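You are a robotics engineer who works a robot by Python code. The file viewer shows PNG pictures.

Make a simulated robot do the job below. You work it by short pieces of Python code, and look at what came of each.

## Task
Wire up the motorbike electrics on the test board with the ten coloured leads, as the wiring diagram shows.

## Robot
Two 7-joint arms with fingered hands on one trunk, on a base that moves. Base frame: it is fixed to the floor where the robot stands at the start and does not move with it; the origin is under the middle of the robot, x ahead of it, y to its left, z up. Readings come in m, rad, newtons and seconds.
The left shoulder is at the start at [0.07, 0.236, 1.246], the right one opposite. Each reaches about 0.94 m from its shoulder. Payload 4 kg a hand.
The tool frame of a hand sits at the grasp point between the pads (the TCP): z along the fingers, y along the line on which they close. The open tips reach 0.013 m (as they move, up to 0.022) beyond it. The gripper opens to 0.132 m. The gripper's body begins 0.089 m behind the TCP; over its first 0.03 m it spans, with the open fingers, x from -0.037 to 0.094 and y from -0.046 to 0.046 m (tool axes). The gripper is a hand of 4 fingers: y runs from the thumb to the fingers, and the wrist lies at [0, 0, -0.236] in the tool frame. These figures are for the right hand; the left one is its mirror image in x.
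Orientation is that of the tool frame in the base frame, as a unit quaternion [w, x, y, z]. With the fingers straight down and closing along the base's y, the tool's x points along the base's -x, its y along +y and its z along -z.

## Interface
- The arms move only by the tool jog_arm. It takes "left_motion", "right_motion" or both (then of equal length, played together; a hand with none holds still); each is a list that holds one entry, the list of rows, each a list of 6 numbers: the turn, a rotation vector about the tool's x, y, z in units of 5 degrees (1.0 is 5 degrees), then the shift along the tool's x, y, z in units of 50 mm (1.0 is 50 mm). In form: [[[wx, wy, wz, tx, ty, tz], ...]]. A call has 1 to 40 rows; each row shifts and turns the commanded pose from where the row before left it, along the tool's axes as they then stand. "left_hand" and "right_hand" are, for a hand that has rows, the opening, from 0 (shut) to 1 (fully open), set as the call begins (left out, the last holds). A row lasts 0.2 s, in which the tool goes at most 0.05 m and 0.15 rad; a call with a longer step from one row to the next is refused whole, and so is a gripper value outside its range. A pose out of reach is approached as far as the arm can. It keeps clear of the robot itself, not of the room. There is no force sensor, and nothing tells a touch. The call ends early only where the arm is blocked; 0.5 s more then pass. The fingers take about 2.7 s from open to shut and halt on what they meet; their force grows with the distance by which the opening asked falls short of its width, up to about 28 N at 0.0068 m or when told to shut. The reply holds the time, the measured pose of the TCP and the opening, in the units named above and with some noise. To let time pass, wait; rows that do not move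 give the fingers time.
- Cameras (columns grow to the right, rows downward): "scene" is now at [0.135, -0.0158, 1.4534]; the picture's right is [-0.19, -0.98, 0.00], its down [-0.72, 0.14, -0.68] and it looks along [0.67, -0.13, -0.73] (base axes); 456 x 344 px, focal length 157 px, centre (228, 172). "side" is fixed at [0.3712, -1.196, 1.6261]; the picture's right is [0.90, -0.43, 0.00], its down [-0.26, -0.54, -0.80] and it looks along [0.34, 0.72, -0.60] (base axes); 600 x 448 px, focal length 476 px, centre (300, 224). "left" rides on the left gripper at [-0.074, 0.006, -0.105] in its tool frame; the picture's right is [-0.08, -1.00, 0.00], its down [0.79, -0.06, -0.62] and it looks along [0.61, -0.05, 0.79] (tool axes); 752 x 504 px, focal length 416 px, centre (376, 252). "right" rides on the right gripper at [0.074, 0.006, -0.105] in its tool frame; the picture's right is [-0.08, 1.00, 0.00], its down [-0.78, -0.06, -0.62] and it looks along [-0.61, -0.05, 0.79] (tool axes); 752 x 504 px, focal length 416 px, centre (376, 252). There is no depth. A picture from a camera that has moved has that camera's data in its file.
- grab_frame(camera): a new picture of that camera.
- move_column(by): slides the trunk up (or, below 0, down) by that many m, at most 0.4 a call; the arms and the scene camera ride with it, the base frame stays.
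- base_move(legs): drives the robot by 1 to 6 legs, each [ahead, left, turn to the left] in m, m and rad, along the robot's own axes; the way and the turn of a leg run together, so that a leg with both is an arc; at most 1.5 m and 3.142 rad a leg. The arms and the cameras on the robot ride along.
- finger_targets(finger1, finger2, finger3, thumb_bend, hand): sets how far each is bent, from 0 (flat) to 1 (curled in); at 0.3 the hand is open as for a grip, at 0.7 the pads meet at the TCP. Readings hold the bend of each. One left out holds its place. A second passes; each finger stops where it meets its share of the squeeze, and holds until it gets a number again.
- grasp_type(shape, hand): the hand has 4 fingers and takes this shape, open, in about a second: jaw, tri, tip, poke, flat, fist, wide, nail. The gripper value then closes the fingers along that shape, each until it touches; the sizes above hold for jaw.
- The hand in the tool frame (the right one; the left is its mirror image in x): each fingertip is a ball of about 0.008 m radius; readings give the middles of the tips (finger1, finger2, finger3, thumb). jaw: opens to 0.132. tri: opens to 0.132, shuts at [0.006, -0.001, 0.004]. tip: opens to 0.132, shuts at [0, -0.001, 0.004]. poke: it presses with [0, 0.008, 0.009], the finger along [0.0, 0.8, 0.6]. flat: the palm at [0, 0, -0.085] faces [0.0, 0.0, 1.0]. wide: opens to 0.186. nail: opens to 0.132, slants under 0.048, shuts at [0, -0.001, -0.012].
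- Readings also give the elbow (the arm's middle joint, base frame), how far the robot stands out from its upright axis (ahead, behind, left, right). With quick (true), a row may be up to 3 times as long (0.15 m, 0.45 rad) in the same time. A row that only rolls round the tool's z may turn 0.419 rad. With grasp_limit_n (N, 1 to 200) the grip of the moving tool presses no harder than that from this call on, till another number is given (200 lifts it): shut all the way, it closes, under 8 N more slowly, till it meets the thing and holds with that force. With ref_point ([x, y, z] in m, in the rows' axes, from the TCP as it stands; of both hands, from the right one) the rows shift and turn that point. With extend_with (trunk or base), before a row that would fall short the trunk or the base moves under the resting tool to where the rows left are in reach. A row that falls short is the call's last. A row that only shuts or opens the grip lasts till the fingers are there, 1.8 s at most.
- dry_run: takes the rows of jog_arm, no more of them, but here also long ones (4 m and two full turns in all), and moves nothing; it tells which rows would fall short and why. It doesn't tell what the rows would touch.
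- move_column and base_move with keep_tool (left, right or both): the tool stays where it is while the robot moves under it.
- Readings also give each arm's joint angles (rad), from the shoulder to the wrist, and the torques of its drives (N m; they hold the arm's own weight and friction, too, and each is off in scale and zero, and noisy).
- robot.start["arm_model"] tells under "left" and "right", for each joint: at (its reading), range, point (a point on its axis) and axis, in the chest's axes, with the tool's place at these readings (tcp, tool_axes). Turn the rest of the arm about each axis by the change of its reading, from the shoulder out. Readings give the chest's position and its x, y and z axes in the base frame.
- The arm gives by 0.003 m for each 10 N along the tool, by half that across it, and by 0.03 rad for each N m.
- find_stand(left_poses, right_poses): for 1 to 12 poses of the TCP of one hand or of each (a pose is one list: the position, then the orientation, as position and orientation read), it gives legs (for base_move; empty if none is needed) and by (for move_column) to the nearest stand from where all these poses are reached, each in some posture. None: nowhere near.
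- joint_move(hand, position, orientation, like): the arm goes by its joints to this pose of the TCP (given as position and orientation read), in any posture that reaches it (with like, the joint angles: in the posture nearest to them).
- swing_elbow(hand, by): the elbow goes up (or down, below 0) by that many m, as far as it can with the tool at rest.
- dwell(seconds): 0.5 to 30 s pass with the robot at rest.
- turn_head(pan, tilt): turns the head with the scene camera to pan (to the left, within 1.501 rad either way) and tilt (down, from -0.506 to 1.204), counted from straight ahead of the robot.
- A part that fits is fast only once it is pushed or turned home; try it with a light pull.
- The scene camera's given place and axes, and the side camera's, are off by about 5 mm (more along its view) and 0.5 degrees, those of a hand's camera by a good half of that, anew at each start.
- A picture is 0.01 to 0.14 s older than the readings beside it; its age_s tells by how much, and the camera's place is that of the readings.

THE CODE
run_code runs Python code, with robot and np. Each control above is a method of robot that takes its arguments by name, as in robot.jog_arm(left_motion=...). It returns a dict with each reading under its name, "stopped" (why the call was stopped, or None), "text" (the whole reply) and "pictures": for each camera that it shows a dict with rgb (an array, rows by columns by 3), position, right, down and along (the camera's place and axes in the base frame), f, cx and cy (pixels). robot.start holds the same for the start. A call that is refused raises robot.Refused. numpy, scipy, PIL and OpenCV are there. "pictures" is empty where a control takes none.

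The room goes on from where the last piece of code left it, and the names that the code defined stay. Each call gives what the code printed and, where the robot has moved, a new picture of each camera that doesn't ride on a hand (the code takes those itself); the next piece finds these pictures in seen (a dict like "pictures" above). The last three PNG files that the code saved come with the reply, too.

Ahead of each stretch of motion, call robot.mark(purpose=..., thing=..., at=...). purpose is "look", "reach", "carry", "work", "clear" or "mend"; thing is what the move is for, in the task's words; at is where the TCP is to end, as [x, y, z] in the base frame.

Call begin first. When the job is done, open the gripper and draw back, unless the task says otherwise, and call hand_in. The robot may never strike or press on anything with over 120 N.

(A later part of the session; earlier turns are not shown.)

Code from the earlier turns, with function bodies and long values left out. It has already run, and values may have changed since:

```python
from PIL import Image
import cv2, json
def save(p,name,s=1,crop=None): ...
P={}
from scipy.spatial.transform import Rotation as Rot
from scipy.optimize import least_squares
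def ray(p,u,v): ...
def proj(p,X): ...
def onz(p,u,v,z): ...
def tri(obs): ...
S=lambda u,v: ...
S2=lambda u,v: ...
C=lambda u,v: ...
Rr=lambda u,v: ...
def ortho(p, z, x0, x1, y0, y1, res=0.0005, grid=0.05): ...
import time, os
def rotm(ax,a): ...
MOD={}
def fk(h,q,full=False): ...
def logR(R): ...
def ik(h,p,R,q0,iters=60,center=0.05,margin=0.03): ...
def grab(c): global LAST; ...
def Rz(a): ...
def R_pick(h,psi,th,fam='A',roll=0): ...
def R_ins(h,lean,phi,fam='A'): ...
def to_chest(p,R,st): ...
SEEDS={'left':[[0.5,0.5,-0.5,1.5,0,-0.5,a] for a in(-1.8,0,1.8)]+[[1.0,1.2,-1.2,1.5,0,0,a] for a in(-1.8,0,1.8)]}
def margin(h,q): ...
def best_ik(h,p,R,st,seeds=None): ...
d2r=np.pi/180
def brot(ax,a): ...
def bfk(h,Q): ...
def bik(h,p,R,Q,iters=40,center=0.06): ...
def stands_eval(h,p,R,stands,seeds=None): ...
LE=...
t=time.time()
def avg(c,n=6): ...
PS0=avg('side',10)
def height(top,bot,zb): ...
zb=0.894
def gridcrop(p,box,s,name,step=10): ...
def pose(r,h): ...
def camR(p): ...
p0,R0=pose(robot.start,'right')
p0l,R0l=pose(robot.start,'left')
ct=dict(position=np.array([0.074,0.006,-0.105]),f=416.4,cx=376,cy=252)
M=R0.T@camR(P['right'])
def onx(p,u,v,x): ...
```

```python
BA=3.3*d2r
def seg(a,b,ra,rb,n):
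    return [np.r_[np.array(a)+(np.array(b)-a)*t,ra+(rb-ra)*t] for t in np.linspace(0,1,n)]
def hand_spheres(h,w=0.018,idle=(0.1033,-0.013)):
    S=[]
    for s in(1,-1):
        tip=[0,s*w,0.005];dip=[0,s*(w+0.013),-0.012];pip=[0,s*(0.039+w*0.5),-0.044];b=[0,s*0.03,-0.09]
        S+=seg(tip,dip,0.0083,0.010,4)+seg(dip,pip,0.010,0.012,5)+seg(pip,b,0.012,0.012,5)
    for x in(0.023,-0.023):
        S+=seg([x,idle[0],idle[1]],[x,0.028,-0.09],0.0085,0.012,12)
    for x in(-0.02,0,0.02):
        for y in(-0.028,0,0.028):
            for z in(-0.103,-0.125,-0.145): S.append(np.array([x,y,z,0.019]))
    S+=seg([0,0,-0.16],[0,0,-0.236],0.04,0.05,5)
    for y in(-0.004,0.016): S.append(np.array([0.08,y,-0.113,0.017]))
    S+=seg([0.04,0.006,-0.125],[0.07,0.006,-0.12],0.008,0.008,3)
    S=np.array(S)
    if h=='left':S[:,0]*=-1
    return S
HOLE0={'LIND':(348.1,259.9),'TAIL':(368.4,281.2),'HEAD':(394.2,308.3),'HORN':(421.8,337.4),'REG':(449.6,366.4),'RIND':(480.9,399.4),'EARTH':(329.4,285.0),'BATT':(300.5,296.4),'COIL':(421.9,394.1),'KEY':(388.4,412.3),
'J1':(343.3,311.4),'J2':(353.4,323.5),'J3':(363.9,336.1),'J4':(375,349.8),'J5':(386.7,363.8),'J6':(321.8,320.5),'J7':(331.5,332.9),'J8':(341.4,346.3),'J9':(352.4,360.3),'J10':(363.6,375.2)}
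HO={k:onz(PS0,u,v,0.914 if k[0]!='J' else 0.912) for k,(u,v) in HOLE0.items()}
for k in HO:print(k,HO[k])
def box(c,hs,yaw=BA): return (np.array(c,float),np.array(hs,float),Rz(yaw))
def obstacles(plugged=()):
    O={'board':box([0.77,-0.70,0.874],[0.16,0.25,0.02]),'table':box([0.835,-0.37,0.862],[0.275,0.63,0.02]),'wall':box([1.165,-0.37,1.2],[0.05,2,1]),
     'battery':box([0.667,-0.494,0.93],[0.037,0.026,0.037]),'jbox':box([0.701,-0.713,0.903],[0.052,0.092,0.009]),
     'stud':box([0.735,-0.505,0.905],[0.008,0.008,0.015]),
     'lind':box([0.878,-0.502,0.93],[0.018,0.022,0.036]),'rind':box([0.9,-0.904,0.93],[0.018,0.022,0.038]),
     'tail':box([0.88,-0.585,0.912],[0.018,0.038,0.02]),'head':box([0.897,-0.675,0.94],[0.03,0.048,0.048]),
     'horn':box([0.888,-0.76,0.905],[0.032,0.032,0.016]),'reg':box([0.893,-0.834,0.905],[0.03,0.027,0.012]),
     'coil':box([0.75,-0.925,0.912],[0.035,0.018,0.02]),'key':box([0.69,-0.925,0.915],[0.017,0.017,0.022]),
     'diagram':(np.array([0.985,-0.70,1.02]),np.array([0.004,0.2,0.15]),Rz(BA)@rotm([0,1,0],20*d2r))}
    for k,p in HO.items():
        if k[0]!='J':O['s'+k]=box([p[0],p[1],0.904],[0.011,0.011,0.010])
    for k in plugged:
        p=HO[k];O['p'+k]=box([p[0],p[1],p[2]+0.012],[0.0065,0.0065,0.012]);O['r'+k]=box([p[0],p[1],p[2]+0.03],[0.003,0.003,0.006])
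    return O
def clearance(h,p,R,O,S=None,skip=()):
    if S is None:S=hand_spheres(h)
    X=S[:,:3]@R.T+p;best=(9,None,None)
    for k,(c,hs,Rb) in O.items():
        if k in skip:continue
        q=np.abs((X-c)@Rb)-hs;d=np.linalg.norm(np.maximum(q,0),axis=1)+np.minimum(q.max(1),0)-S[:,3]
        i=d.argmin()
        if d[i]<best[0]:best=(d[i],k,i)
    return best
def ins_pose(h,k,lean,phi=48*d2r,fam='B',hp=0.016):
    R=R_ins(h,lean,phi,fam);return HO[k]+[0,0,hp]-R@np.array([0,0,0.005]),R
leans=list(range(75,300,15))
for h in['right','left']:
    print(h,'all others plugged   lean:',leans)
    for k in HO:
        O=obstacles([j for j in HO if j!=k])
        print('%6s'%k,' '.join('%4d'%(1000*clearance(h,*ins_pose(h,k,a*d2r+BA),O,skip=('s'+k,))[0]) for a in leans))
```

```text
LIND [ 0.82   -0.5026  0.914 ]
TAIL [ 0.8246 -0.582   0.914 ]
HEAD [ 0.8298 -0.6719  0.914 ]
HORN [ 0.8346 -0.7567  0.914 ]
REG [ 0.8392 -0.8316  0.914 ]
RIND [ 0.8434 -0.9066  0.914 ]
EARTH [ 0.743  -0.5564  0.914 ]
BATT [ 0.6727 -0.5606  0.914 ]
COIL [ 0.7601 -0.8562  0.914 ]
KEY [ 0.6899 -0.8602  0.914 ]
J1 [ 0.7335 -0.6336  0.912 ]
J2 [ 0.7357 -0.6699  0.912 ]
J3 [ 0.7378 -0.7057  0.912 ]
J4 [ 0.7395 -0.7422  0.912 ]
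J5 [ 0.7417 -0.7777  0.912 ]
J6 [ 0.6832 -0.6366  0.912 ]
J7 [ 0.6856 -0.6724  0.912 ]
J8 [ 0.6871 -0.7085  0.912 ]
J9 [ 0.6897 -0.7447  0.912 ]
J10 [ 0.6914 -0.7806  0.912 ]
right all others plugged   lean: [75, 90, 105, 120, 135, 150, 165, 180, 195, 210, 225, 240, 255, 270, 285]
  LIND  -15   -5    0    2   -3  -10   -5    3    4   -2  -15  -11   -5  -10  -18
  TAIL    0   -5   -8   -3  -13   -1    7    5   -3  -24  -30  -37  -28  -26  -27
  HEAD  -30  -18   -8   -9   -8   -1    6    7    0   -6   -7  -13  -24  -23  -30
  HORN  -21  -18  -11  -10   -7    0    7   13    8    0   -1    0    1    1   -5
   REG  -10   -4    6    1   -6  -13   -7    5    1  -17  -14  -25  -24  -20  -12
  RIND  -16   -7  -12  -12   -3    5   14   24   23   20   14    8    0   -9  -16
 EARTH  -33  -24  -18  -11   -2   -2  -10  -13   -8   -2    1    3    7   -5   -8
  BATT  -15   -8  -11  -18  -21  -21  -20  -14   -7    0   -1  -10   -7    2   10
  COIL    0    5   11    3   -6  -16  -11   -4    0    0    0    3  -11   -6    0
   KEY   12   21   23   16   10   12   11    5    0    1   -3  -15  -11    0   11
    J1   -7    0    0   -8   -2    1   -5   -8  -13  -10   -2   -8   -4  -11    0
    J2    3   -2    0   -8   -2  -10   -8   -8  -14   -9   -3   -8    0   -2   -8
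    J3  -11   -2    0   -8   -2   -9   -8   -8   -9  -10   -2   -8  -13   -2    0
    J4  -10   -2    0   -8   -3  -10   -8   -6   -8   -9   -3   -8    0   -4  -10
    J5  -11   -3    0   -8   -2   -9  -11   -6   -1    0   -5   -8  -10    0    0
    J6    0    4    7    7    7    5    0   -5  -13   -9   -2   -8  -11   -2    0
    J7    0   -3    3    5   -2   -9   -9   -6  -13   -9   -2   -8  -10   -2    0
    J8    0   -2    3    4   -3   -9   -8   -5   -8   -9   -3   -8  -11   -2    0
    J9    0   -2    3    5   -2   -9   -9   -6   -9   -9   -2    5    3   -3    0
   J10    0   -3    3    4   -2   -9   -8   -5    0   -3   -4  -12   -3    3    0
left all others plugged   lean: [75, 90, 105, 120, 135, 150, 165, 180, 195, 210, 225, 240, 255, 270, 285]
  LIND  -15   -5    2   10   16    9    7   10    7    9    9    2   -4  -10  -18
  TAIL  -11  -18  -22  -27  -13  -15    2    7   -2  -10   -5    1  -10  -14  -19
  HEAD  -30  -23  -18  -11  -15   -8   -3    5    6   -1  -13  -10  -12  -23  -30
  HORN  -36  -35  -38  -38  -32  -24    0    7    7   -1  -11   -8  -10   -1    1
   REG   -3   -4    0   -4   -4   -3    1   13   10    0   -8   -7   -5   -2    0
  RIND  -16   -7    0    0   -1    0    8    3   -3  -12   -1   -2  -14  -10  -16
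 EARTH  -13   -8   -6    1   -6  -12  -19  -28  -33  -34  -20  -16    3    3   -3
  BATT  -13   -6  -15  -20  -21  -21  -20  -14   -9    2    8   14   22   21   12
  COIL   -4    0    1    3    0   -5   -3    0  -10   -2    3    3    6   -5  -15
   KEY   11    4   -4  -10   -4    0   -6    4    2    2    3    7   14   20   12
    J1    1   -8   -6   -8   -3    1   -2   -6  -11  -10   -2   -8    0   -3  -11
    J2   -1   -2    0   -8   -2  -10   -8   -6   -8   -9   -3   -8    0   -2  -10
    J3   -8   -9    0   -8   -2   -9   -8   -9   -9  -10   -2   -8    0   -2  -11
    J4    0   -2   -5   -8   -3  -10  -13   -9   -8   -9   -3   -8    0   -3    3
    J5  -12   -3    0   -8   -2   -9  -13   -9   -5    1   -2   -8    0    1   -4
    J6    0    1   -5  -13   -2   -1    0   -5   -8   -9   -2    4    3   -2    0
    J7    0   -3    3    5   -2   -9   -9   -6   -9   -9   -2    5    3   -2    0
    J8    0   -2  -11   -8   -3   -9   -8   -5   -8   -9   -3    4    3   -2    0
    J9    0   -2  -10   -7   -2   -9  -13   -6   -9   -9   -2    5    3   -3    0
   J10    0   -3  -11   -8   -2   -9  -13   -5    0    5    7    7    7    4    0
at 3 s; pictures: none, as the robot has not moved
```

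```python
TH=42*d2r;PH=48*d2r
def pick_pose(h,c,psi,th=TH,roll=0,fam='B'):
    R=R_pick(h,psi,th,fam,roll);return np.asarray(c,float)-R@np.array([0,0,0.005]),R
def bench_gap(st):
    # distance of base centre to the bench's front edge
    return (np.array([0.545,0.0])-np.array(st[:2]))@np.array([np.cos(BA),np.sin(BA)])
st=[(bx,by,hd*d2r,cz) for bx in(0.0,0.1,0.2) for by in np.arange(-0.8,0.05,0.1) for hd in(-15,0,15,30) for cz in(1.15,1.25,1.35,1.44)]
s1,q1=stands_eval('right',*pick_pose('right',[0.68,-0.235,0.9],80*d2r),st)
s2,q2=stands_eval('right',*ins_pose('right','EARTH',245*d2r),st)
s3,q3=stands_eval('right',*ins_pose('right','J1',225*d2r),st)
s=np.min([s1,s2,s3],0)
for i in np.argsort(-s)[:15]:print(np.round(st[i],2),np.round([s1[i],s2[i],s3[i]],2),np.round(q1[i],2),np.round(q2[i],2))
print()
for i in np.argsort(-s):
    if st[i][2]==0 and s[i]>0.25:print(np.round(st[i],2),np.round([s1[i],s2[i],s3[i]],2),np.round(q1[i],2),np.round(q2[i],2))
```

```text
[ 0.2  -0.    0.26  1.35] [0.65 0.78 0.65] [-0.5   1.38 -0.02  1.86 -0.7   0.3  -0.96] [ 0.63  1.47 -1.4   0.81 -0.48  1.23  2.1 ]
[ 0.1  -0.6   0.52  1.44] [0.65 0.62 0.73] [ 0.8   0.25 -1.1   0.97 -0.58 -0.27 -0.79] [ 0.01  0.59 -0.04  1.57 -0.85 -0.33  2.09]
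[ 0.2  -0.4   0.26  1.44] [0.71 0.61 0.63] [ 0.38  0.42 -0.83  1.56 -0.76 -0.49 -0.99] [-0.17  0.85 -0.09  1.69 -0.85 -0.03  2.07]
[ 0.1  -0.5   0.52  1.44] [0.85 0.61 0.66] [ 0.64  0.51 -1.    1.3  -0.62 -0.3  -0.78] [-0.16  0.76  0.08  1.57 -0.86 -0.12  2.1 ]
[ 0.2  -0.5   0.26  1.44] [0.59 0.61 0.62] [ 0.49  0.19 -0.91  1.34 -0.68 -0.55 -1.03] [-0.05  0.67 -0.2   1.74 -0.85 -0.27  2.09]
[ 0.2  -0.3   0.26  1.44] [0.71 0.62 0.59] [ 0.3   0.67 -0.79  1.7  -0.76 -0.34 -0.96] [-0.28  1.   -0.01  1.55 -0.85  0.22  2.01]
[ 0.1  -0.4   0.52  1.44] [0.76 0.6  0.59] [ 0.41  0.68 -0.74  1.48 -0.7  -0.28 -0.88] [-0.33  0.89  0.2   1.48 -0.87  0.11  2.05]
[ 0.2  -0.1   0.26  1.44] [0.72 0.64 0.59] [ 0.    1.05 -0.53  1.73 -0.74  0.04 -1.08] [ 0.01  1.26 -0.5   0.94 -0.83  0.84  1.8 ]
[ 0.1  -0.1   0.26  1.35] [0.58 0.66 0.59] [ 0.5   1.12 -0.79  1.63 -0.88  0.17 -0.9 ] [ 0.93  1.29 -1.41  0.79 -0.81  0.99  1.99]
[ 0.   -0.3   0.26  1.44] [0.64 0.57 0.59] [ 0.88  0.45 -1.11  0.84 -0.83  0.12 -1.07] [ 0.93  0.84 -1.35  0.61 -0.67  0.73  2.14]
[ 0.2  -0.2   0.26  1.44] [0.7  0.61 0.56] [ 0.15  0.87 -0.65  1.76 -0.77 -0.17 -1.01] [-0.3   1.14 -0.04  1.32 -0.85  0.49  1.91]
[ 0.1  -0.3   0.26  1.35] [0.57 0.55 0.57] [ 0.71  0.73 -0.95  1.6  -0.9  -0.18 -0.72] [ 0.21  1.16 -0.34  1.44 -0.92  0.31  2.19]
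[ 0.2  -0.1   0.    1.44] [0.61 0.63 0.55] [ 0.53  0.83 -0.99  1.55 -0.86  0.03 -1.1 ] [ 0.87  1.01 -1.38  0.78 -0.84  0.86  1.84]
[ 0.1  -0.5   0.52  1.35] [0.61 0.58 0.55] [ 0.65  0.55 -0.82  1.51 -0.86 -0.44 -0.65] [-0.22  0.94  0.14  1.81 -0.89 -0.11  2.38]
[ 0.   -0.3   0.52  1.44] [0.81 0.57 0.54] [ 0.66  0.87 -1.03  1.22 -0.66  0.12 -0.85] [ 0.29  1.09 -0.45  0.78 -0.9   0.56  1.91]

[ 0.2  -0.1   0.    1.44] [0.61 0.63 0.55] [ 0.53  0.83 -0.99  1.55 -0.86  0.03 -1.1 ] [ 0.87  1.01 -1.38  0.78 -0.84  0.86  1.84]
[ 0.2  -0.4   0.    1.44] [0.58 0.54 0.61] [ 0.57  0.18 -1.04  1.32 -0.8  -0.42 -1.05] [ 0.32  0.73 -0.56  1.51 -0.92 -0.07  2.04]
[ 0.1  -0.1   0.    1.35] [0.53 0.55 0.65] [ 0.96  0.78 -1.23  1.4  -0.93  0.2  -0.94] [ 1.28  0.86 -1.91  0.58 -0.61  1.11  2.19]
[ 0.2  -0.3   0.    1.44] [0.62 0.53 0.59] [ 0.55  0.42 -1.02  1.48 -0.85 -0.31 -1.02] [ 0.36  0.89 -0.59  1.38 -0.94  0.17  1.98]
[ 0.2  -0.3   0.    1.35] [0.55 0.53 0.58] [ 0.75  0.52 -1.13  1.72 -0.92 -0.3  -0.69] [ 0.42  1.05 -0.61  1.63 -0.94  0.19  2.22]
[ 0.2  -0.    0.    1.35] [0.52 0.57 0.59] [ 0.63  1.12 -0.98  1.69 -0.94  0.24 -1.02] [ 1.26  1.06 -2.    0.61 -0.62  1.26  2.04]
[ 0.2  -0.4   0.    1.35] [0.56 0.52 0.57] [ 0.76  0.26 -1.15  1.55 -0.91 -0.43 -0.7 ] [ 0.44  0.89 -0.63  1.75 -0.94 -0.05  2.32]
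[ 0.1  -0.2   0.    1.44] [0.6  0.61 0.51] [ 0.81  0.49 -1.16  1.15 -0.87  0.05 -1.08] [ 1.03  0.76 -1.52  0.64 -0.72  0.81  2.04]
[ 0.2  -0.2   0.    1.44] [0.61 0.51 0.56] [ 0.54  0.64 -1.    1.56 -0.86 -0.16 -1.04] [ 0.5   0.99 -0.76  1.15 -0.96  0.43  1.87]
[ 0.2  -0.2   0.    1.35] [0.55 0.5  0.58] [ 0.71  0.76 -1.07  1.8  -0.92 -0.15 -0.76] [ 0.52  1.17 -0.72  1.42 -0.96  0.43  2.08]
[ 0.2  -0.1   0.    1.35] [0.54 0.47 0.54] [ 0.65  0.96 -1.    1.79 -0.93  0.03 -0.88] [ 0.88  1.2  -1.17  1.07 -0.99  0.72  1.9 ]
[ 0.1  -0.4   0.    1.35] [0.54 0.47 0.5 ] [ 0.94  0.14 -1.18  1.14 -0.91 -0.2  -0.82] [ 0.75  0.72 -0.8   1.33 -1.    0.05  2.21]
[ 0.1  -0.3   0.    1.35] [0.54 0.45 0.49] [ 0.94  0.39 -1.2   1.33 -0.92 -0.1  -0.8 ] [ 0.83  0.86 -0.9   1.19 -1.01  0.27  2.11]
[ 0.2  -0.2   0.    1.25] [0.5  0.45 0.55] [ 1.    0.85 -1.2   1.99 -0.96 -0.07 -0.47] [ 0.66  1.31 -0.73  1.6  -1.01  0.47  2.27]
[ 0.1  -0.2   0.    1.35] [0.54 0.45 0.46] [ 0.94  0.61 -1.21  1.41 -0.93  0.04 -0.84] [ 1.02  0.91 -1.18  0.91 -1.02  0.57  1.97]
[ 0.1  -0.3   0.    1.44] [0.61 0.45 0.51] [ 0.81  0.28 -1.14  1.05 -0.85 -0.08 -1.07] [ 0.76  0.68 -0.84  0.86 -1.02  0.28  1.84]
[ 0.1  -0.3   0.    1.25] [0.52 0.44 0.46] [ 1.18  0.47 -1.32  1.53 -0.95 -0.02 -0.51] [ 1.03  0.99 -1.02  1.39 -1.03  0.32  2.34]
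[ 0.1  -0.2   0.    1.25] [0.51 0.43 0.44] [ 1.17  0.7  -1.31  1.61 -0.96  0.1  -0.59] [ 1.22  1.06 -1.29  1.16 -1.03  0.58  2.18]
[ 0.1  -0.4   0.    1.44] [0.43 0.47 0.56] [ 0.84  0.03 -1.14  0.83 -0.8  -0.14 -1.1 ] [ 0.65  0.56 -0.68  1.04 -0.99  0.02  1.91]
[ 0.2  -0.    0.    1.25] [0.44 0.43 0.52] [ 0.81  1.24 -0.97  1.88 -1.03  0.3  -0.82] [ 1.63  1.16 -2.14  0.79 -0.96  1.19  1.89]
[ 0.1  -0.1   0.    1.25] [0.49 0.57 0.42] [ 1.18  0.89 -1.32  1.59 -0.98  0.25 -0.72] [ 1.52  0.99 -1.88  0.79 -0.9   1.01  2.1 ]
[ 0.2  -0.3   0.    1.25] [0.53 0.48 0.4 ] [ 1.08  0.6  -1.3   1.91 -0.94 -0.21 -0.35] [ 0.59  1.2  -0.64  1.81 -0.99  0.24  2.45]
[ 0.2  -0.5   0.    1.35] [0.39 0.51 0.54] [ 0.77 -0.01 -1.14  1.29 -0.87 -0.51 -0.78] [ 0.47  0.68 -0.68  1.78 -0.96 -0.27  2.38]
[ 0.1  -0.4   0.    1.25] [0.52 0.44 0.38] [ 1.18  0.22 -1.32  1.35 -0.95 -0.11 -0.49] [ 0.96  0.85 -0.93  1.52 -1.03  0.11  2.47]
[ 0.   -0.3   0.    1.35] [0.53 0.53 0.38] [ 1.17  0.13 -1.39  0.69 -0.9   0.25 -0.94] [ 1.27  0.55 -1.68  0.56 -0.69  0.79  2.29]
[ 0.2  -0.1   0.    1.25] [0.48 0.37 0.59] [ 0.9   1.07 -1.07  1.98 -0.99  0.11 -0.63] [ 1.08  1.33 -1.21  1.26 -1.09  0.71  2.02]
[ 0.2  -0.    0.    1.15] [0.48 0.37 0.52] [-0.64  2.03  0.32  2.03 -0.41  0.57 -0.42] [-0.78  1.96  0.21  1.09 -0.44  1.27  2.43]
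[ 0.1  -0.2   0.    1.15] [0.5  0.39 0.37] [ 1.45  0.74 -1.44  1.71 -0.97  0.23 -0.38] [ 1.55  1.12 -1.51  1.26 -1.08  0.65  2.33]
[ 0.   -0.3   0.    1.25] [0.5  0.41 0.36] [ 1.31  0.25 -1.39  0.98 -0.97  0.22 -0.72] [ 1.35  0.65 -1.37  0.73 -1.05  0.57  2.16]
[ 0.   -0.4   0.    1.25] [0.38 0.36 0.38] [ 1.32 -0.02 -1.4   0.71 -0.95  0.2  -0.72] [ 1.2   0.57 -1.04  0.91 -1.1   0.23  2.22]
[ 0.   -0.2   0.    1.25] [0.5  0.5  0.35] [ 1.33  0.46 -1.45  1.08 -0.96  0.33 -0.76] [ 1.49  0.65 -1.98  0.53 -0.66  1.07  2.39]
[ 0.1  -0.1   0.    1.15] [0.46 0.46 0.35] [ 1.47  0.94 -1.45  1.7  -1.01  0.37 -0.54] [ 1.81  1.03 -2.04  0.9  -1.01  1.04  2.15]
[ 0.   -0.2   0.    1.15] [0.5  0.56 0.35] [ 1.55  0.52 -1.56  1.21 -0.97  0.43 -0.57] [ 1.7   0.7  -2.    0.64 -0.85  1.06  2.37]
[ 0.   -0.3   0.    1.15] [0.5  0.42 0.35] [ 1.52  0.31 -1.51  1.12 -0.97  0.33 -0.5 ] [ 1.57  0.73 -1.53  0.9  -1.04  0.64  2.36]
[ 0.2  -0.2   0.    1.15] [0.42 0.34 0.4 ] [ 1.33  0.9  -1.3   2.1  -1.    0.07 -0.22] [ 0.99  1.39 -0.87  1.68 -1.12  0.54  2.41]
[ 0.   -0.4   0.    1.15] [0.45 0.38 0.33] [ 1.76  0.04 -2.08  1.05 -0.4   0.55  0.03] [ 1.43  0.65 -1.27  1.05 -1.08  0.36  2.46]
[ 0.2  -0.5   0.    1.44] [0.32 0.56 0.67] [ 0.63 -0.08 -1.1   1.04 -0.7  -0.44 -1.1 ] [ 0.32  0.53 -0.56  1.54 -0.91 -0.28  2.05]
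[ 0.1  -0.5   0.    1.25] [0.33 0.43 0.3 ] [ 1.18 -0.07 -1.28  1.05 -0.94 -0.16 -0.55] [ 0.94  0.65 -0.89  1.55 -1.04 -0.09  2.55]
[ 0.1  -0.3   0.    1.15] [0.52 0.4  0.29] [ 1.46  0.51 -1.45  1.63 -0.94  0.12 -0.27] [ 1.32  1.06 -1.19  1.49 -1.07  0.41  2.52]
[ 0.2  -0.4   0.    1.25] [0.53 0.4  0.27] [ 1.11  0.33 -1.35  1.74 -0.94 -0.31 -0.29] [ 0.65  1.02 -0.7   1.93 -1.    0.01  2.6 ]
[ 0.   -0.4   0.    1.35] [0.27 0.38 0.43] [ 1.29 -0.13 -1.92  0.52 -0.52  0.52 -0.46] [ 1.1   0.4  -0.95  0.55 -1.08  0.23  1.91]
at 3 s; pictures: none, as the robot has not moved
```

```python
ST={}
def upd(r):
    global ST
    ST={k:v for k,v in r.items() if k not in('pictures',)}
    if r['stopped']:print('STOPPED',r['stopped'])
    return r
def show(hs=('left','right')):
    print('t',ST['time_s'],'base',ST['robot x, y, heading'],'chest',ST['chest position'])
    for h in hs:
        print(h,ST[h+'_position'],'open',ST[h+'_opening'],ST[h+'_shape'],'bend',ST[h+'_bend'],'\n  tips',ST[h+'_fingertips'],'\n  q',ST[h+'_joint angles'],'tau',ST[h+'_joint torques'])
robot.mark(purpose='reach',thing='green lead',at=[0.70,-0.24,0.90])
upd(robot.move_column(by=0.13));show(['right'])
V1=avg('right',4)
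upd(robot.base_move(legs=[[0.2,-0.3,0]]));show()
V2=avg('right',4)
save(V2,'a.png',2)
```

```text
t 5.1 base [-0.0008, 0.0011, 0.003] chest [0.0044, 0.0004, 1.373]
right [0.4546, -0.2509, 1.2702] open 0.1179 fingers bend [0.0, 0.6, 0.93, 0.6] 
  tips [[0.0227, 0.1033, -0.013], [-0.0001, 0.0249, 0.0061], [-0.0237, -0.0229, -0.0298], [-0.0002, -0.0258, 0.0027]] 
  q [-0.37, 2.55, 0.625, 2.056, -1.065, 0.759, 1.192] tau [13.3, 5.05, 5.54, -5.43, -0.15, 0.04, -0.04]
t 8.0 base [0.2073, -0.3001, 0.004] chest [0.2069, -0.2997, 1.3719]
left [0.6685, -0.1599, 1.2671] open 0.1321 jaw bend [0.3, 0.3, 0.3, 0.3] 
  tips [[-0.0226, 0.0745, 0.0046], [-0.0003, 0.0742, 0.0049], [0.022, 0.0737, 0.0049], [0.0001, -0.0764, 0.0039]] 
  q [2.347, 0.531, -1.916, 1.937, -1.408, 0.641, -1.799] tau [15.6, 1.08, 6.59, -4.69, -0.12, 0.06, -0.09]
right [0.6584, -0.5494, 1.2699] open 0.1179 fingers bend [0.0, 0.6, 1.0, 0.6] 
  tips [[0.0227, 0.1033, -0.013], [-0.0001, 0.0249, 0.0061], [-0.0231, -0.0221, -0.0436], [-0.0002, -0.0258, 0.0027]] 
  q [-0.37, 2.55, 0.625, 2.056, -1.065, 0.759, 1.192] tau [13.39, 4.58, 5.8, -5.4, -0.17, -0.04, 0.01]
at 8 s; pictures: scene, side, a.png
```

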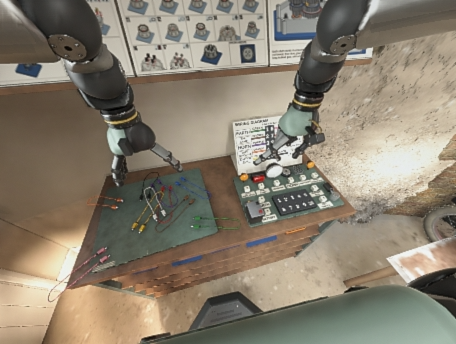

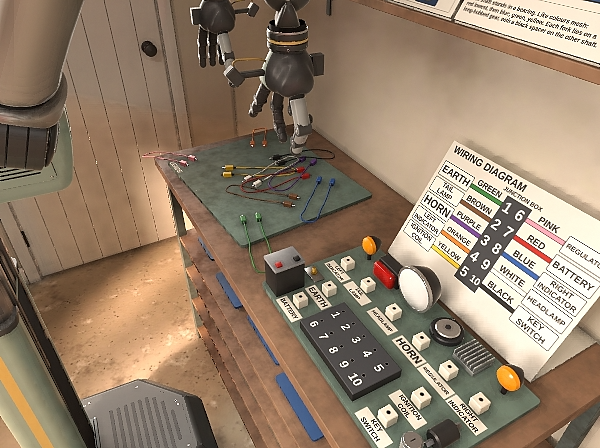

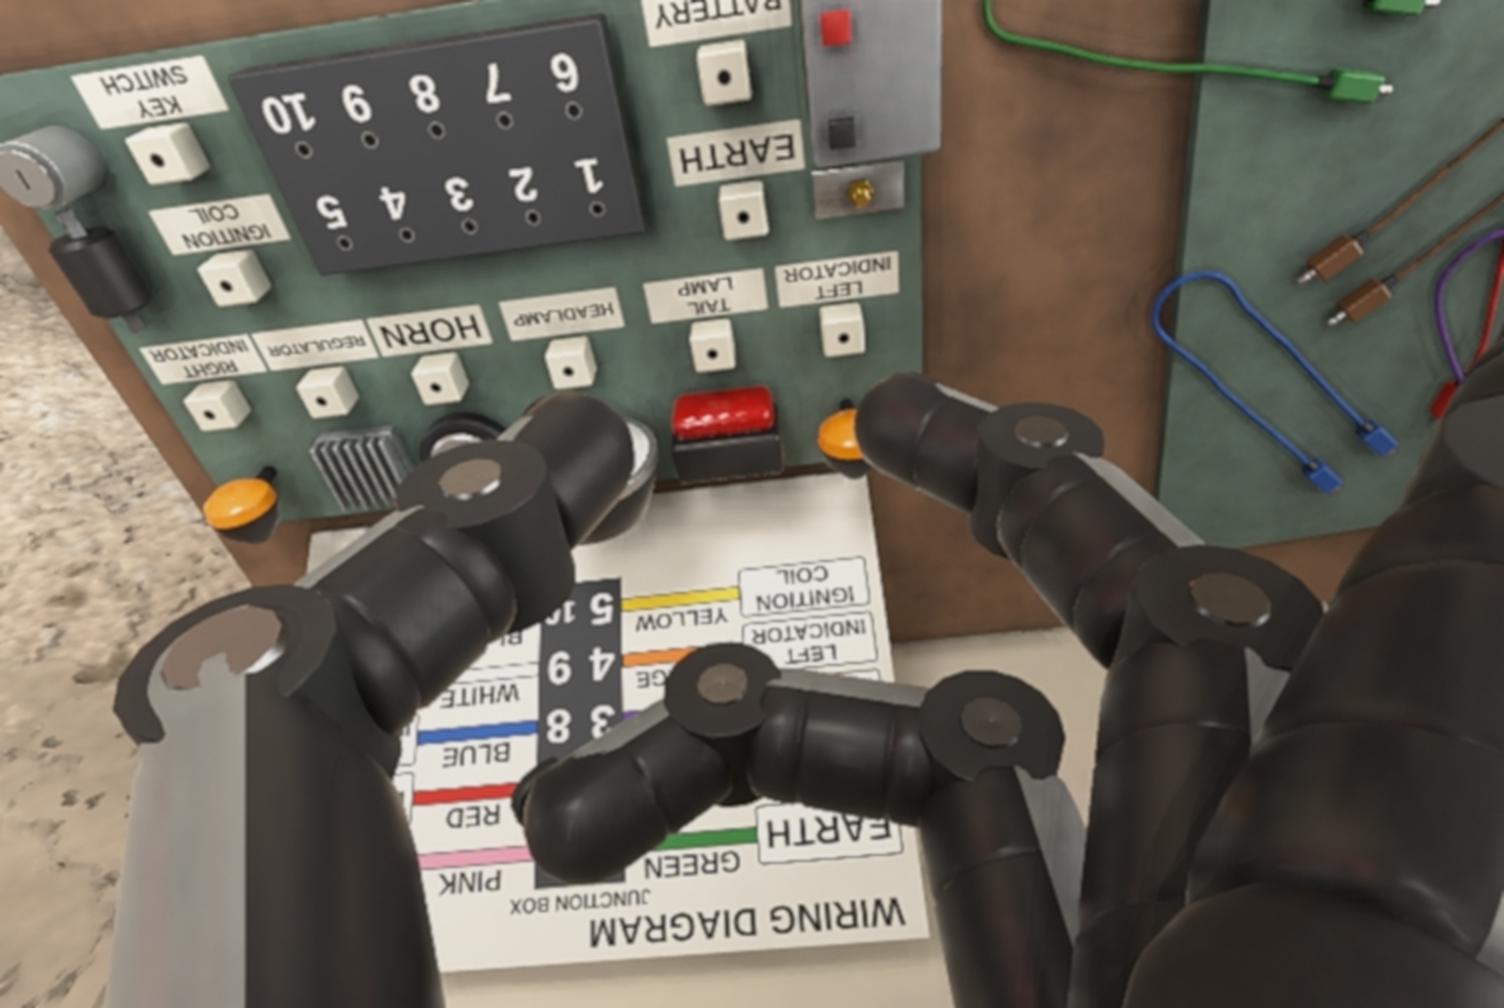

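```python
from scipy import ndimage as ndi
def dark_center(p,u,v,rad,thr=0.5):
    g=p['rgb'].astype(float).mean(2)
    for it in range(3):
        yy,xx=np.mgrid[int(v-rad-1):int(v+rad+2),int(u-rad-1):int(u+rad+2)]
        a=g[yy,xx];d=np.hypot(xx+0.5-u,yy+0.5-v);m=d<=rad
        bg=np.median(a[(d>rad*0.8)&m]);lo=a[m].min()
        w=np.clip((bg-a)/(bg-lo)-(1-thr)*0.5,0,1)*m
        u=(w*(xx+0.5)).sum()/w.sum();v=(w*(yy+0.5)).sum()/w.sum()
    return u,v
HV2={'LIND':(843,337),'TAIL':(712,353),'HEAD':(568,370),'HORN':(435,387),'REG':(321,400),'RIND':(209,414),'EARTH':(742,216),'BATT':(724,76),'COIL':(226,286),'KEY':(157,159),
'J1':(597,208),'J2':(533,217),'J3':(469,226),'J4':(407,234),'J5':(345,243),'J6':(574,110),'J7':(505,120),'J8':(437,130),'J9':(370,140),'J10':(304,149)}
HV2={k:dark_center(V2,u/2,v/2,4.5) for k,(u,v) in HV2.items()}
HS={k:dark_center(PS0,u,v,3.0) for k,(u,v) in HOLE0.items()}
for k in HV2:
    print(k,np.round(HV2[k],2),*tri([(V2,*HV2[k]),(PS0,*HS[k])]),onz(V2,*HV2[k],0.914))
for n,(u,v),x in [('f3 DIP',(722,684),-0.0135),('f3 PIP',(990,722),-0.0125)]:
    print(n,onx(ct,u/2,v/2,x))
gridcrop(V2,(200,10,440,210),6,'a.png');save(V1,'b.png',2)
```

```text
LIND [421.91 169.18] [ 0.8194 -0.5034  0.9146] [array([0.1, 0. ]), array([-0.,  0.])] [ 0.8196 -0.5034  0.914 ]
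TAIL [356.26 177.12] [ 0.8231 -0.5841  0.9163] [array([0. , 0.1]), array([-0.1,  0. ])] [ 0.8241 -0.5842  0.914 ]
HEAD [284.23 185.82] [ 0.8276 -0.6745  0.9172] [array([0. , 0.1]), array([-0.1,  0.1])] [ 0.8291 -0.6754  0.914 ]
HORN [217.88 193.85] [ 0.8318 -0.7597  0.9182] [array([0. , 0.1]), array([-0.1,  0. ])] [ 0.8338 -0.7616  0.914 ]
REG [160.67 200.77] [ 0.8355 -0.8346  0.9192] [array([0. , 0.1]), array([-0.1,  0.1])] [ 0.838  -0.8378  0.914 ]
RIND [104.7  207.56] [ 0.8391 -0.9094  0.9201] [array([-0. ,  0.1]), array([-0.1,  0.1])] [ 0.8423 -0.9141  0.914 ]
EARTH [371.72 108.73] [ 0.7416 -0.5583  0.9156] [array([0. , 0.5]), array([-0.2,  0.1])] [ 0.7415 -0.5582  0.914 ]
BATT [362.13  38.78] [ 0.6712 -0.5621  0.9156] [array([-0.1,  0.9]), array([-0.4,  0.1])] [ 0.6707 -0.562   0.914 ]
COIL [113.11 143.14] [ 0.7566 -0.8591  0.9193] [array([0. , 0.4]), array([-0.3,  0.1])] [ 0.7581 -0.8626  0.914 ]
KEY [78.68 80.2 ] [ 0.6867 -0.8629  0.9195] [array([0.1, 0.7]), array([-0.5,  0.2])] [ 0.6871 -0.8664  0.914 ]
J1 [298.77 104.57] [ 0.7305 -0.6376  0.9166] [array([0. , 0.5]), array([-0.3,  0.1])] [ 0.7307 -0.638   0.914 ]
J2 [266.63 108.82] [ 0.7323 -0.6737  0.9171] [array([0. , 0.6]), array([-0.3,  0.1])] [ 0.7326 -0.6744  0.914 ]
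J3 [234.85 113.19] [ 0.7341 -0.7098  0.9175] [array([0. , 0.5]), array([-0.3,  0.1])] [ 0.7346 -0.711   0.914 ]
J4 [203.38 117.41] [ 0.7359 -0.7461  0.9175] [array([0. , 0.4]), array([-0.3,  0.1])] [ 0.7366 -0.7475  0.914 ]
J5 [172.25 121.65] [ 0.7377 -0.782   0.9186] [array([0. , 0.5]), array([-0.3,  0.2])] [ 0.7386 -0.7842  0.914 ]
J6 [286.89  55.34] [ 0.6805 -0.6403  0.9166] [array([-0. ,  0.9]), array([-0.5,  0.2])] [ 0.6801 -0.6406  0.914 ]
J7 [252.4   60.28] [ 0.6821 -0.6765  0.917 ] [array([0. , 0.7]), array([-0.4,  0.1])] [ 0.682  -0.6772  0.914 ]
J8 [218.4   65.22] [ 0.6839 -0.7126  0.9178] [array([0. , 0.8]), array([-0.4,  0.2])] [ 0.684  -0.7137  0.914 ]
J9 [185.03  69.99] [ 0.686  -0.7487  0.9178] [array([0.1, 1. ]), array([-0.5,  0.2])] [ 0.6859 -0.7501  0.914 ]
J10 [151.88  74.92] [ 0.6876 -0.7846  0.9185] [array([0.1, 0.7]), array([-0.4,  0.2])] [ 0.688  -0.7867  0.914 ]
f3 DIP [-0.0135 -0.005  -0.0318]
f3 PIP [-0.0125  0.0286 -0.0407]
at 8 s; pictures: a.png, b.png
```

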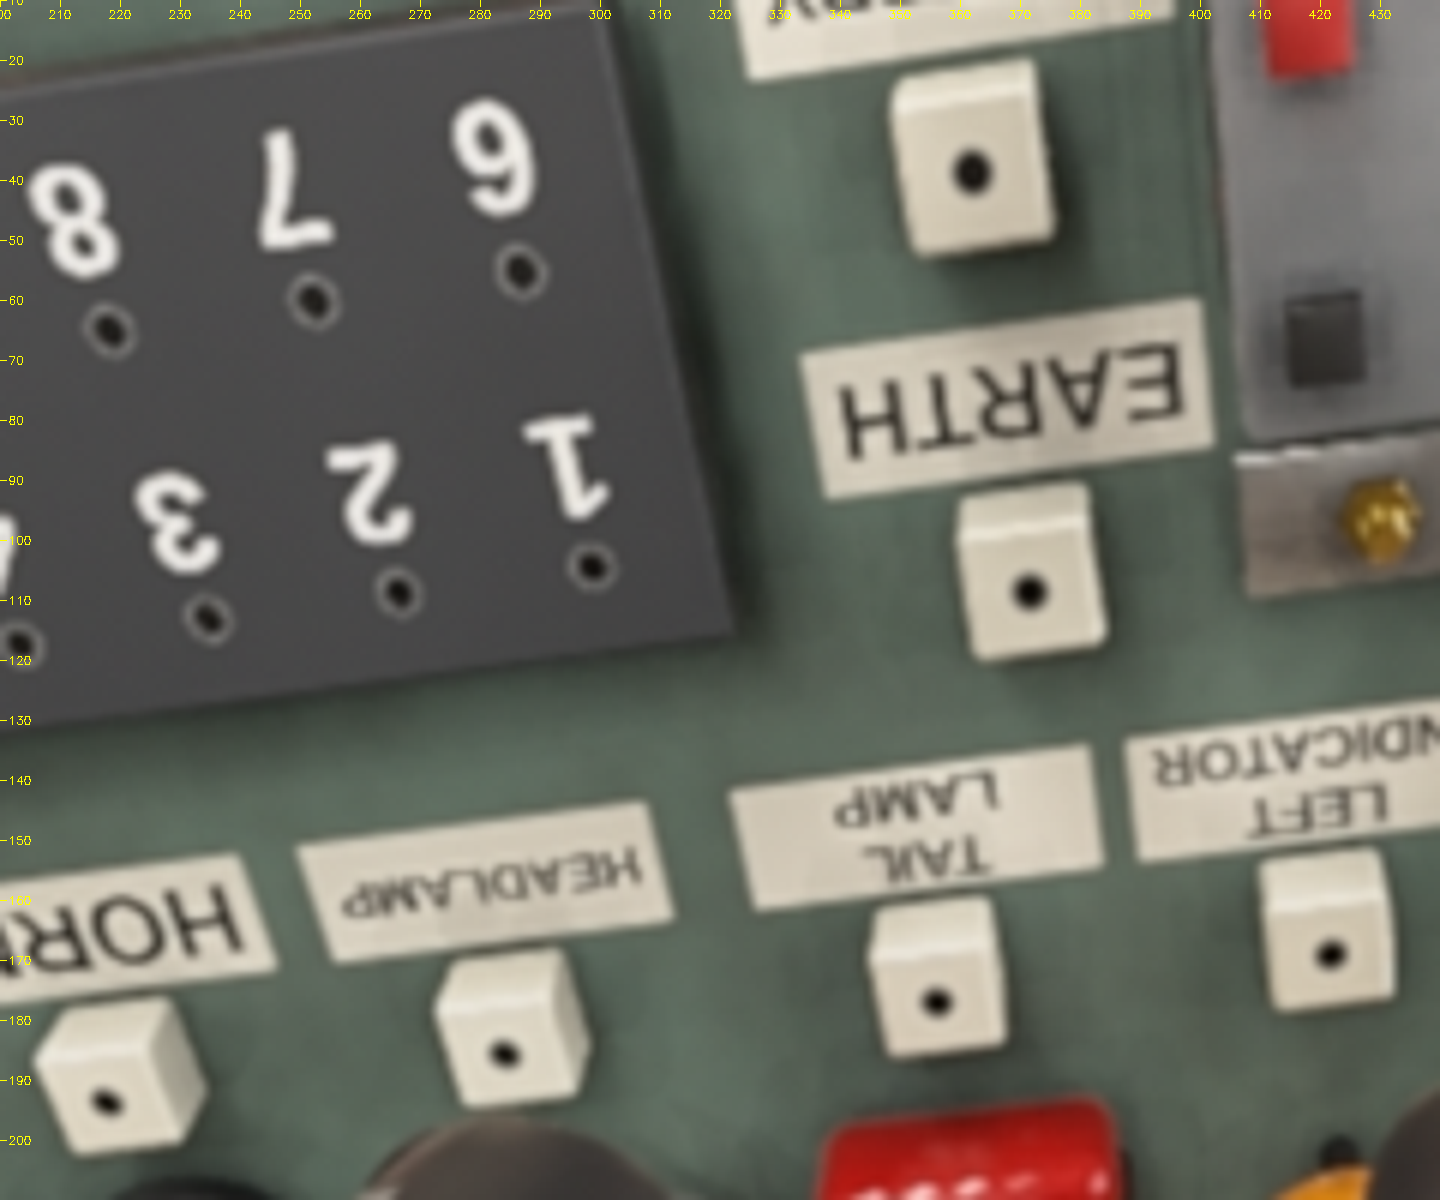

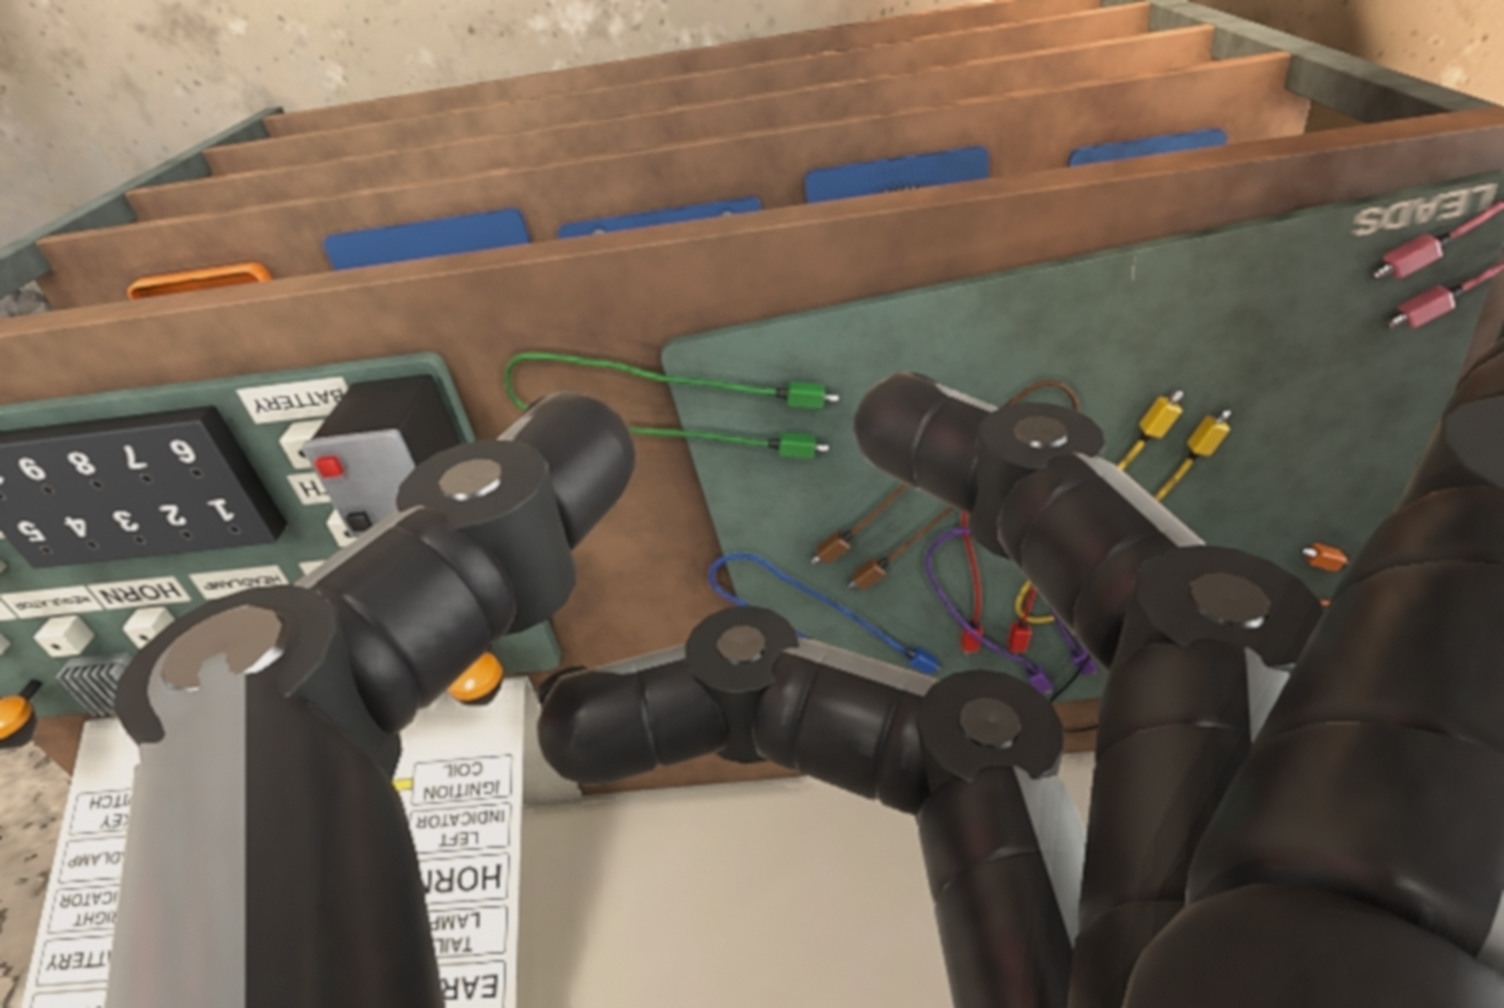

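```python
def corr(p,x):
    q=dict(p);Rc=camR(p)@Rot.from_rotvec(x[3:6]).as_matrix();q['position']=p['position']+camR(p)@x[:3]
    q['right'],q['down'],q['along']=Rc.T;return q
KS=[k for k in HV2 if k[0]!='J'];KJ=['J%d'%i for i in range(1,11)]
def model(x):
    H={}
    for i,k in enumerate(KS):H[k]=np.r_[x[2*i:2*i+2],x[20]]
    for i,k in enumerate(KJ):H[k]=np.r_[x[22:24]+(Rz(x[24])@[-0.05*(i//5),-0.036*(i%5),0])[:2],x[21]]
    return H
def res(x):
    H=model(x);a=corr(V2,x[25:31]);b=corr(PS0,x[31:37]);r=[]
    for k in H:r+=list((proj(a,H[k])-HV2[k])/0.1)+list((proj(b,H[k])-HS[k])/0.2)
    return np.r_[r,x[25:28]/0.003,x[28:31]/0.005,x[31:34]/0.006,x[34:37]/0.009]
x0=np.r_[np.concatenate([HO[k][:2] for k in KS]),0.917,0.917,HO['J1'][:2],BA,np.zeros(12)]
sol=least_squares(res,x0);HO=model(sol.x);print(sol.cost,np.std(sol.fun[:80]),sol.x[20:])
BA=sol.x[24]
BL={k:Rz(-BA)@(HO[k]-HO['J1']) for k in HO}
for k in HO:print(k,HO[k],np.round(BL[k]*1000,1))
SIDEC=sol.x[31:37]
V2c=corr(V2,sol.x[25:31]);PSc=corr(PS0,SIDEC)
print('board top',tri([(V2c,657/2,43/2),(PSc,255+257/7,225+682/7)]),tri([(V2c,668/2,136/2),(PSc,255+470/7,225+596/7)]),tri([(V2c,676/2,186/2),(PSc,255+538/7,225+566/7)]))
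print('battery',tri([(V2c,814/2,167/2),(PSc,255+350/7,225+263/7)]),tri([(V2c,941/2,149/2),(PSc,255+260/7,225+148/7)]),tri([(V2c,836/2,25/2),(PSc,255+165/7,225+272/7)]))
print('lamps',tri([(V2c,848/2,435/2),(PSc,255+797/7,225+143/7)]),tri([(V2c,241/2,505/2),(PSc,340+1178/7,300+548/7)]),'key',tri([(V2c,23/2,179/2),(PSc,340+510/7,300+977/7)]),'stud',tri([(V2c,861/2,192/2),(PSc,255+412/7,225+305/7)]))
save(ortho(V2c,0.917,0.6,0.98,-1.0,-0.42,0.0004),'a.png')
```

```text
5.008173905197348 0.3329281237180701 [ 0.9195  0.9194  0.729  -0.6348  0.054   0.0002  0.0003  0.0007  0.0013  0.0036  0.0013 -0.0021 -0.0004 -0.0021  0.0034 -0.0008  0.002 ]
LIND [ 0.8167 -0.5019  0.9195] [ 94.8 128.    0.1]
TAIL [ 0.8211 -0.5817  0.9195] [94.8 48.1  0.1]
HEAD [ 0.826  -0.6715  0.9195] [ 94.8 -41.8   0.1]
HORN [ 0.8306 -0.7563  0.9195] [  94.9 -126.8    0.1]
REG [ 0.8347 -0.8312  0.9195] [  94.9 -201.8    0.1]
RIND [ 0.8388 -0.906   0.9195] [  94.9 -276.8    0.1]
EARTH [ 0.7397 -0.5561  0.9195] [14.9 78.   0.1]
BATT [ 0.6698 -0.5599  0.9195] [-55.1  78.    0.1]
COIL [ 0.756  -0.8556  0.9195] [  15.  -222.     0.1]
KEY [ 0.6861 -0.8595  0.9195] [ -55.  -222.1    0.1]
J1 [ 0.729  -0.6348  0.9194] [0. 0. 0.]
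J2 [ 0.7309 -0.6707  0.9194] [ -0. -36.   0.]
J3 [ 0.7329 -0.7067  0.9194] [ -0. -72.   0.]
J4 [ 0.7348 -0.7426  0.9194] [   0. -108.    0.]
J5 [ 0.7368 -0.7786  0.9194] [   0. -144.    0.]
J6 [ 0.6791 -0.6375  0.9194] [-50.   0.   0.]
J7 [ 0.681  -0.6734  0.9194] [-50. -36.   0.]
J8 [ 0.683  -0.7094  0.9194] [-50. -72.   0.]
J9 [ 0.6849 -0.7453  0.9194] [ -50. -108.    0.]
J10 [ 0.6869 -0.7813  0.9194] [ -50. -144.    0.]
board top (array([ 0.646 , -0.5917,  0.888 ]), [array([  1. , -12.1]), array([ 5.1, -1.5])]) (array([ 0.7015, -0.5942,  0.8963]), [array([-0.1,  1.2]), array([-0.6,  0.2])]) (array([ 0.7265, -0.5929,  0.8972]), [array([ 0.1, -0.2]), array([ 0., -0.])])
battery (array([ 0.7005, -0.5192,  0.9694]), [array([ 0.3, -1.4]), array([ 0.5, -0.2])]) (array([ 0.697 , -0.4607,  0.9716]), [array([ 0.2, -0.7]), array([ 0.2, -0.1])]) (array([ 0.643 , -0.5092,  0.9789]), [array([-0.1,  0.7]), array([-0.2,  0. ])])
lamps (array([ 0.8698, -0.5019,  0.9436]), [array([ 0.1, -0.4]), array([ 0.1, -0.1])]) (array([ 0.8963, -0.9025,  0.9388]), [array([-0. , -0.3]), array([ 0.2, -0.1])]) key (array([ 0.6863, -0.9211,  0.936 ]), [array([0. , 0.3]), array([-0.2,  0.1])]) stud (array([ 0.7333, -0.4918,  0.9165]), [array([-0.2,  1.3]), array([-0.6,  0.2])])
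at 8 s; pictures: a.png
```

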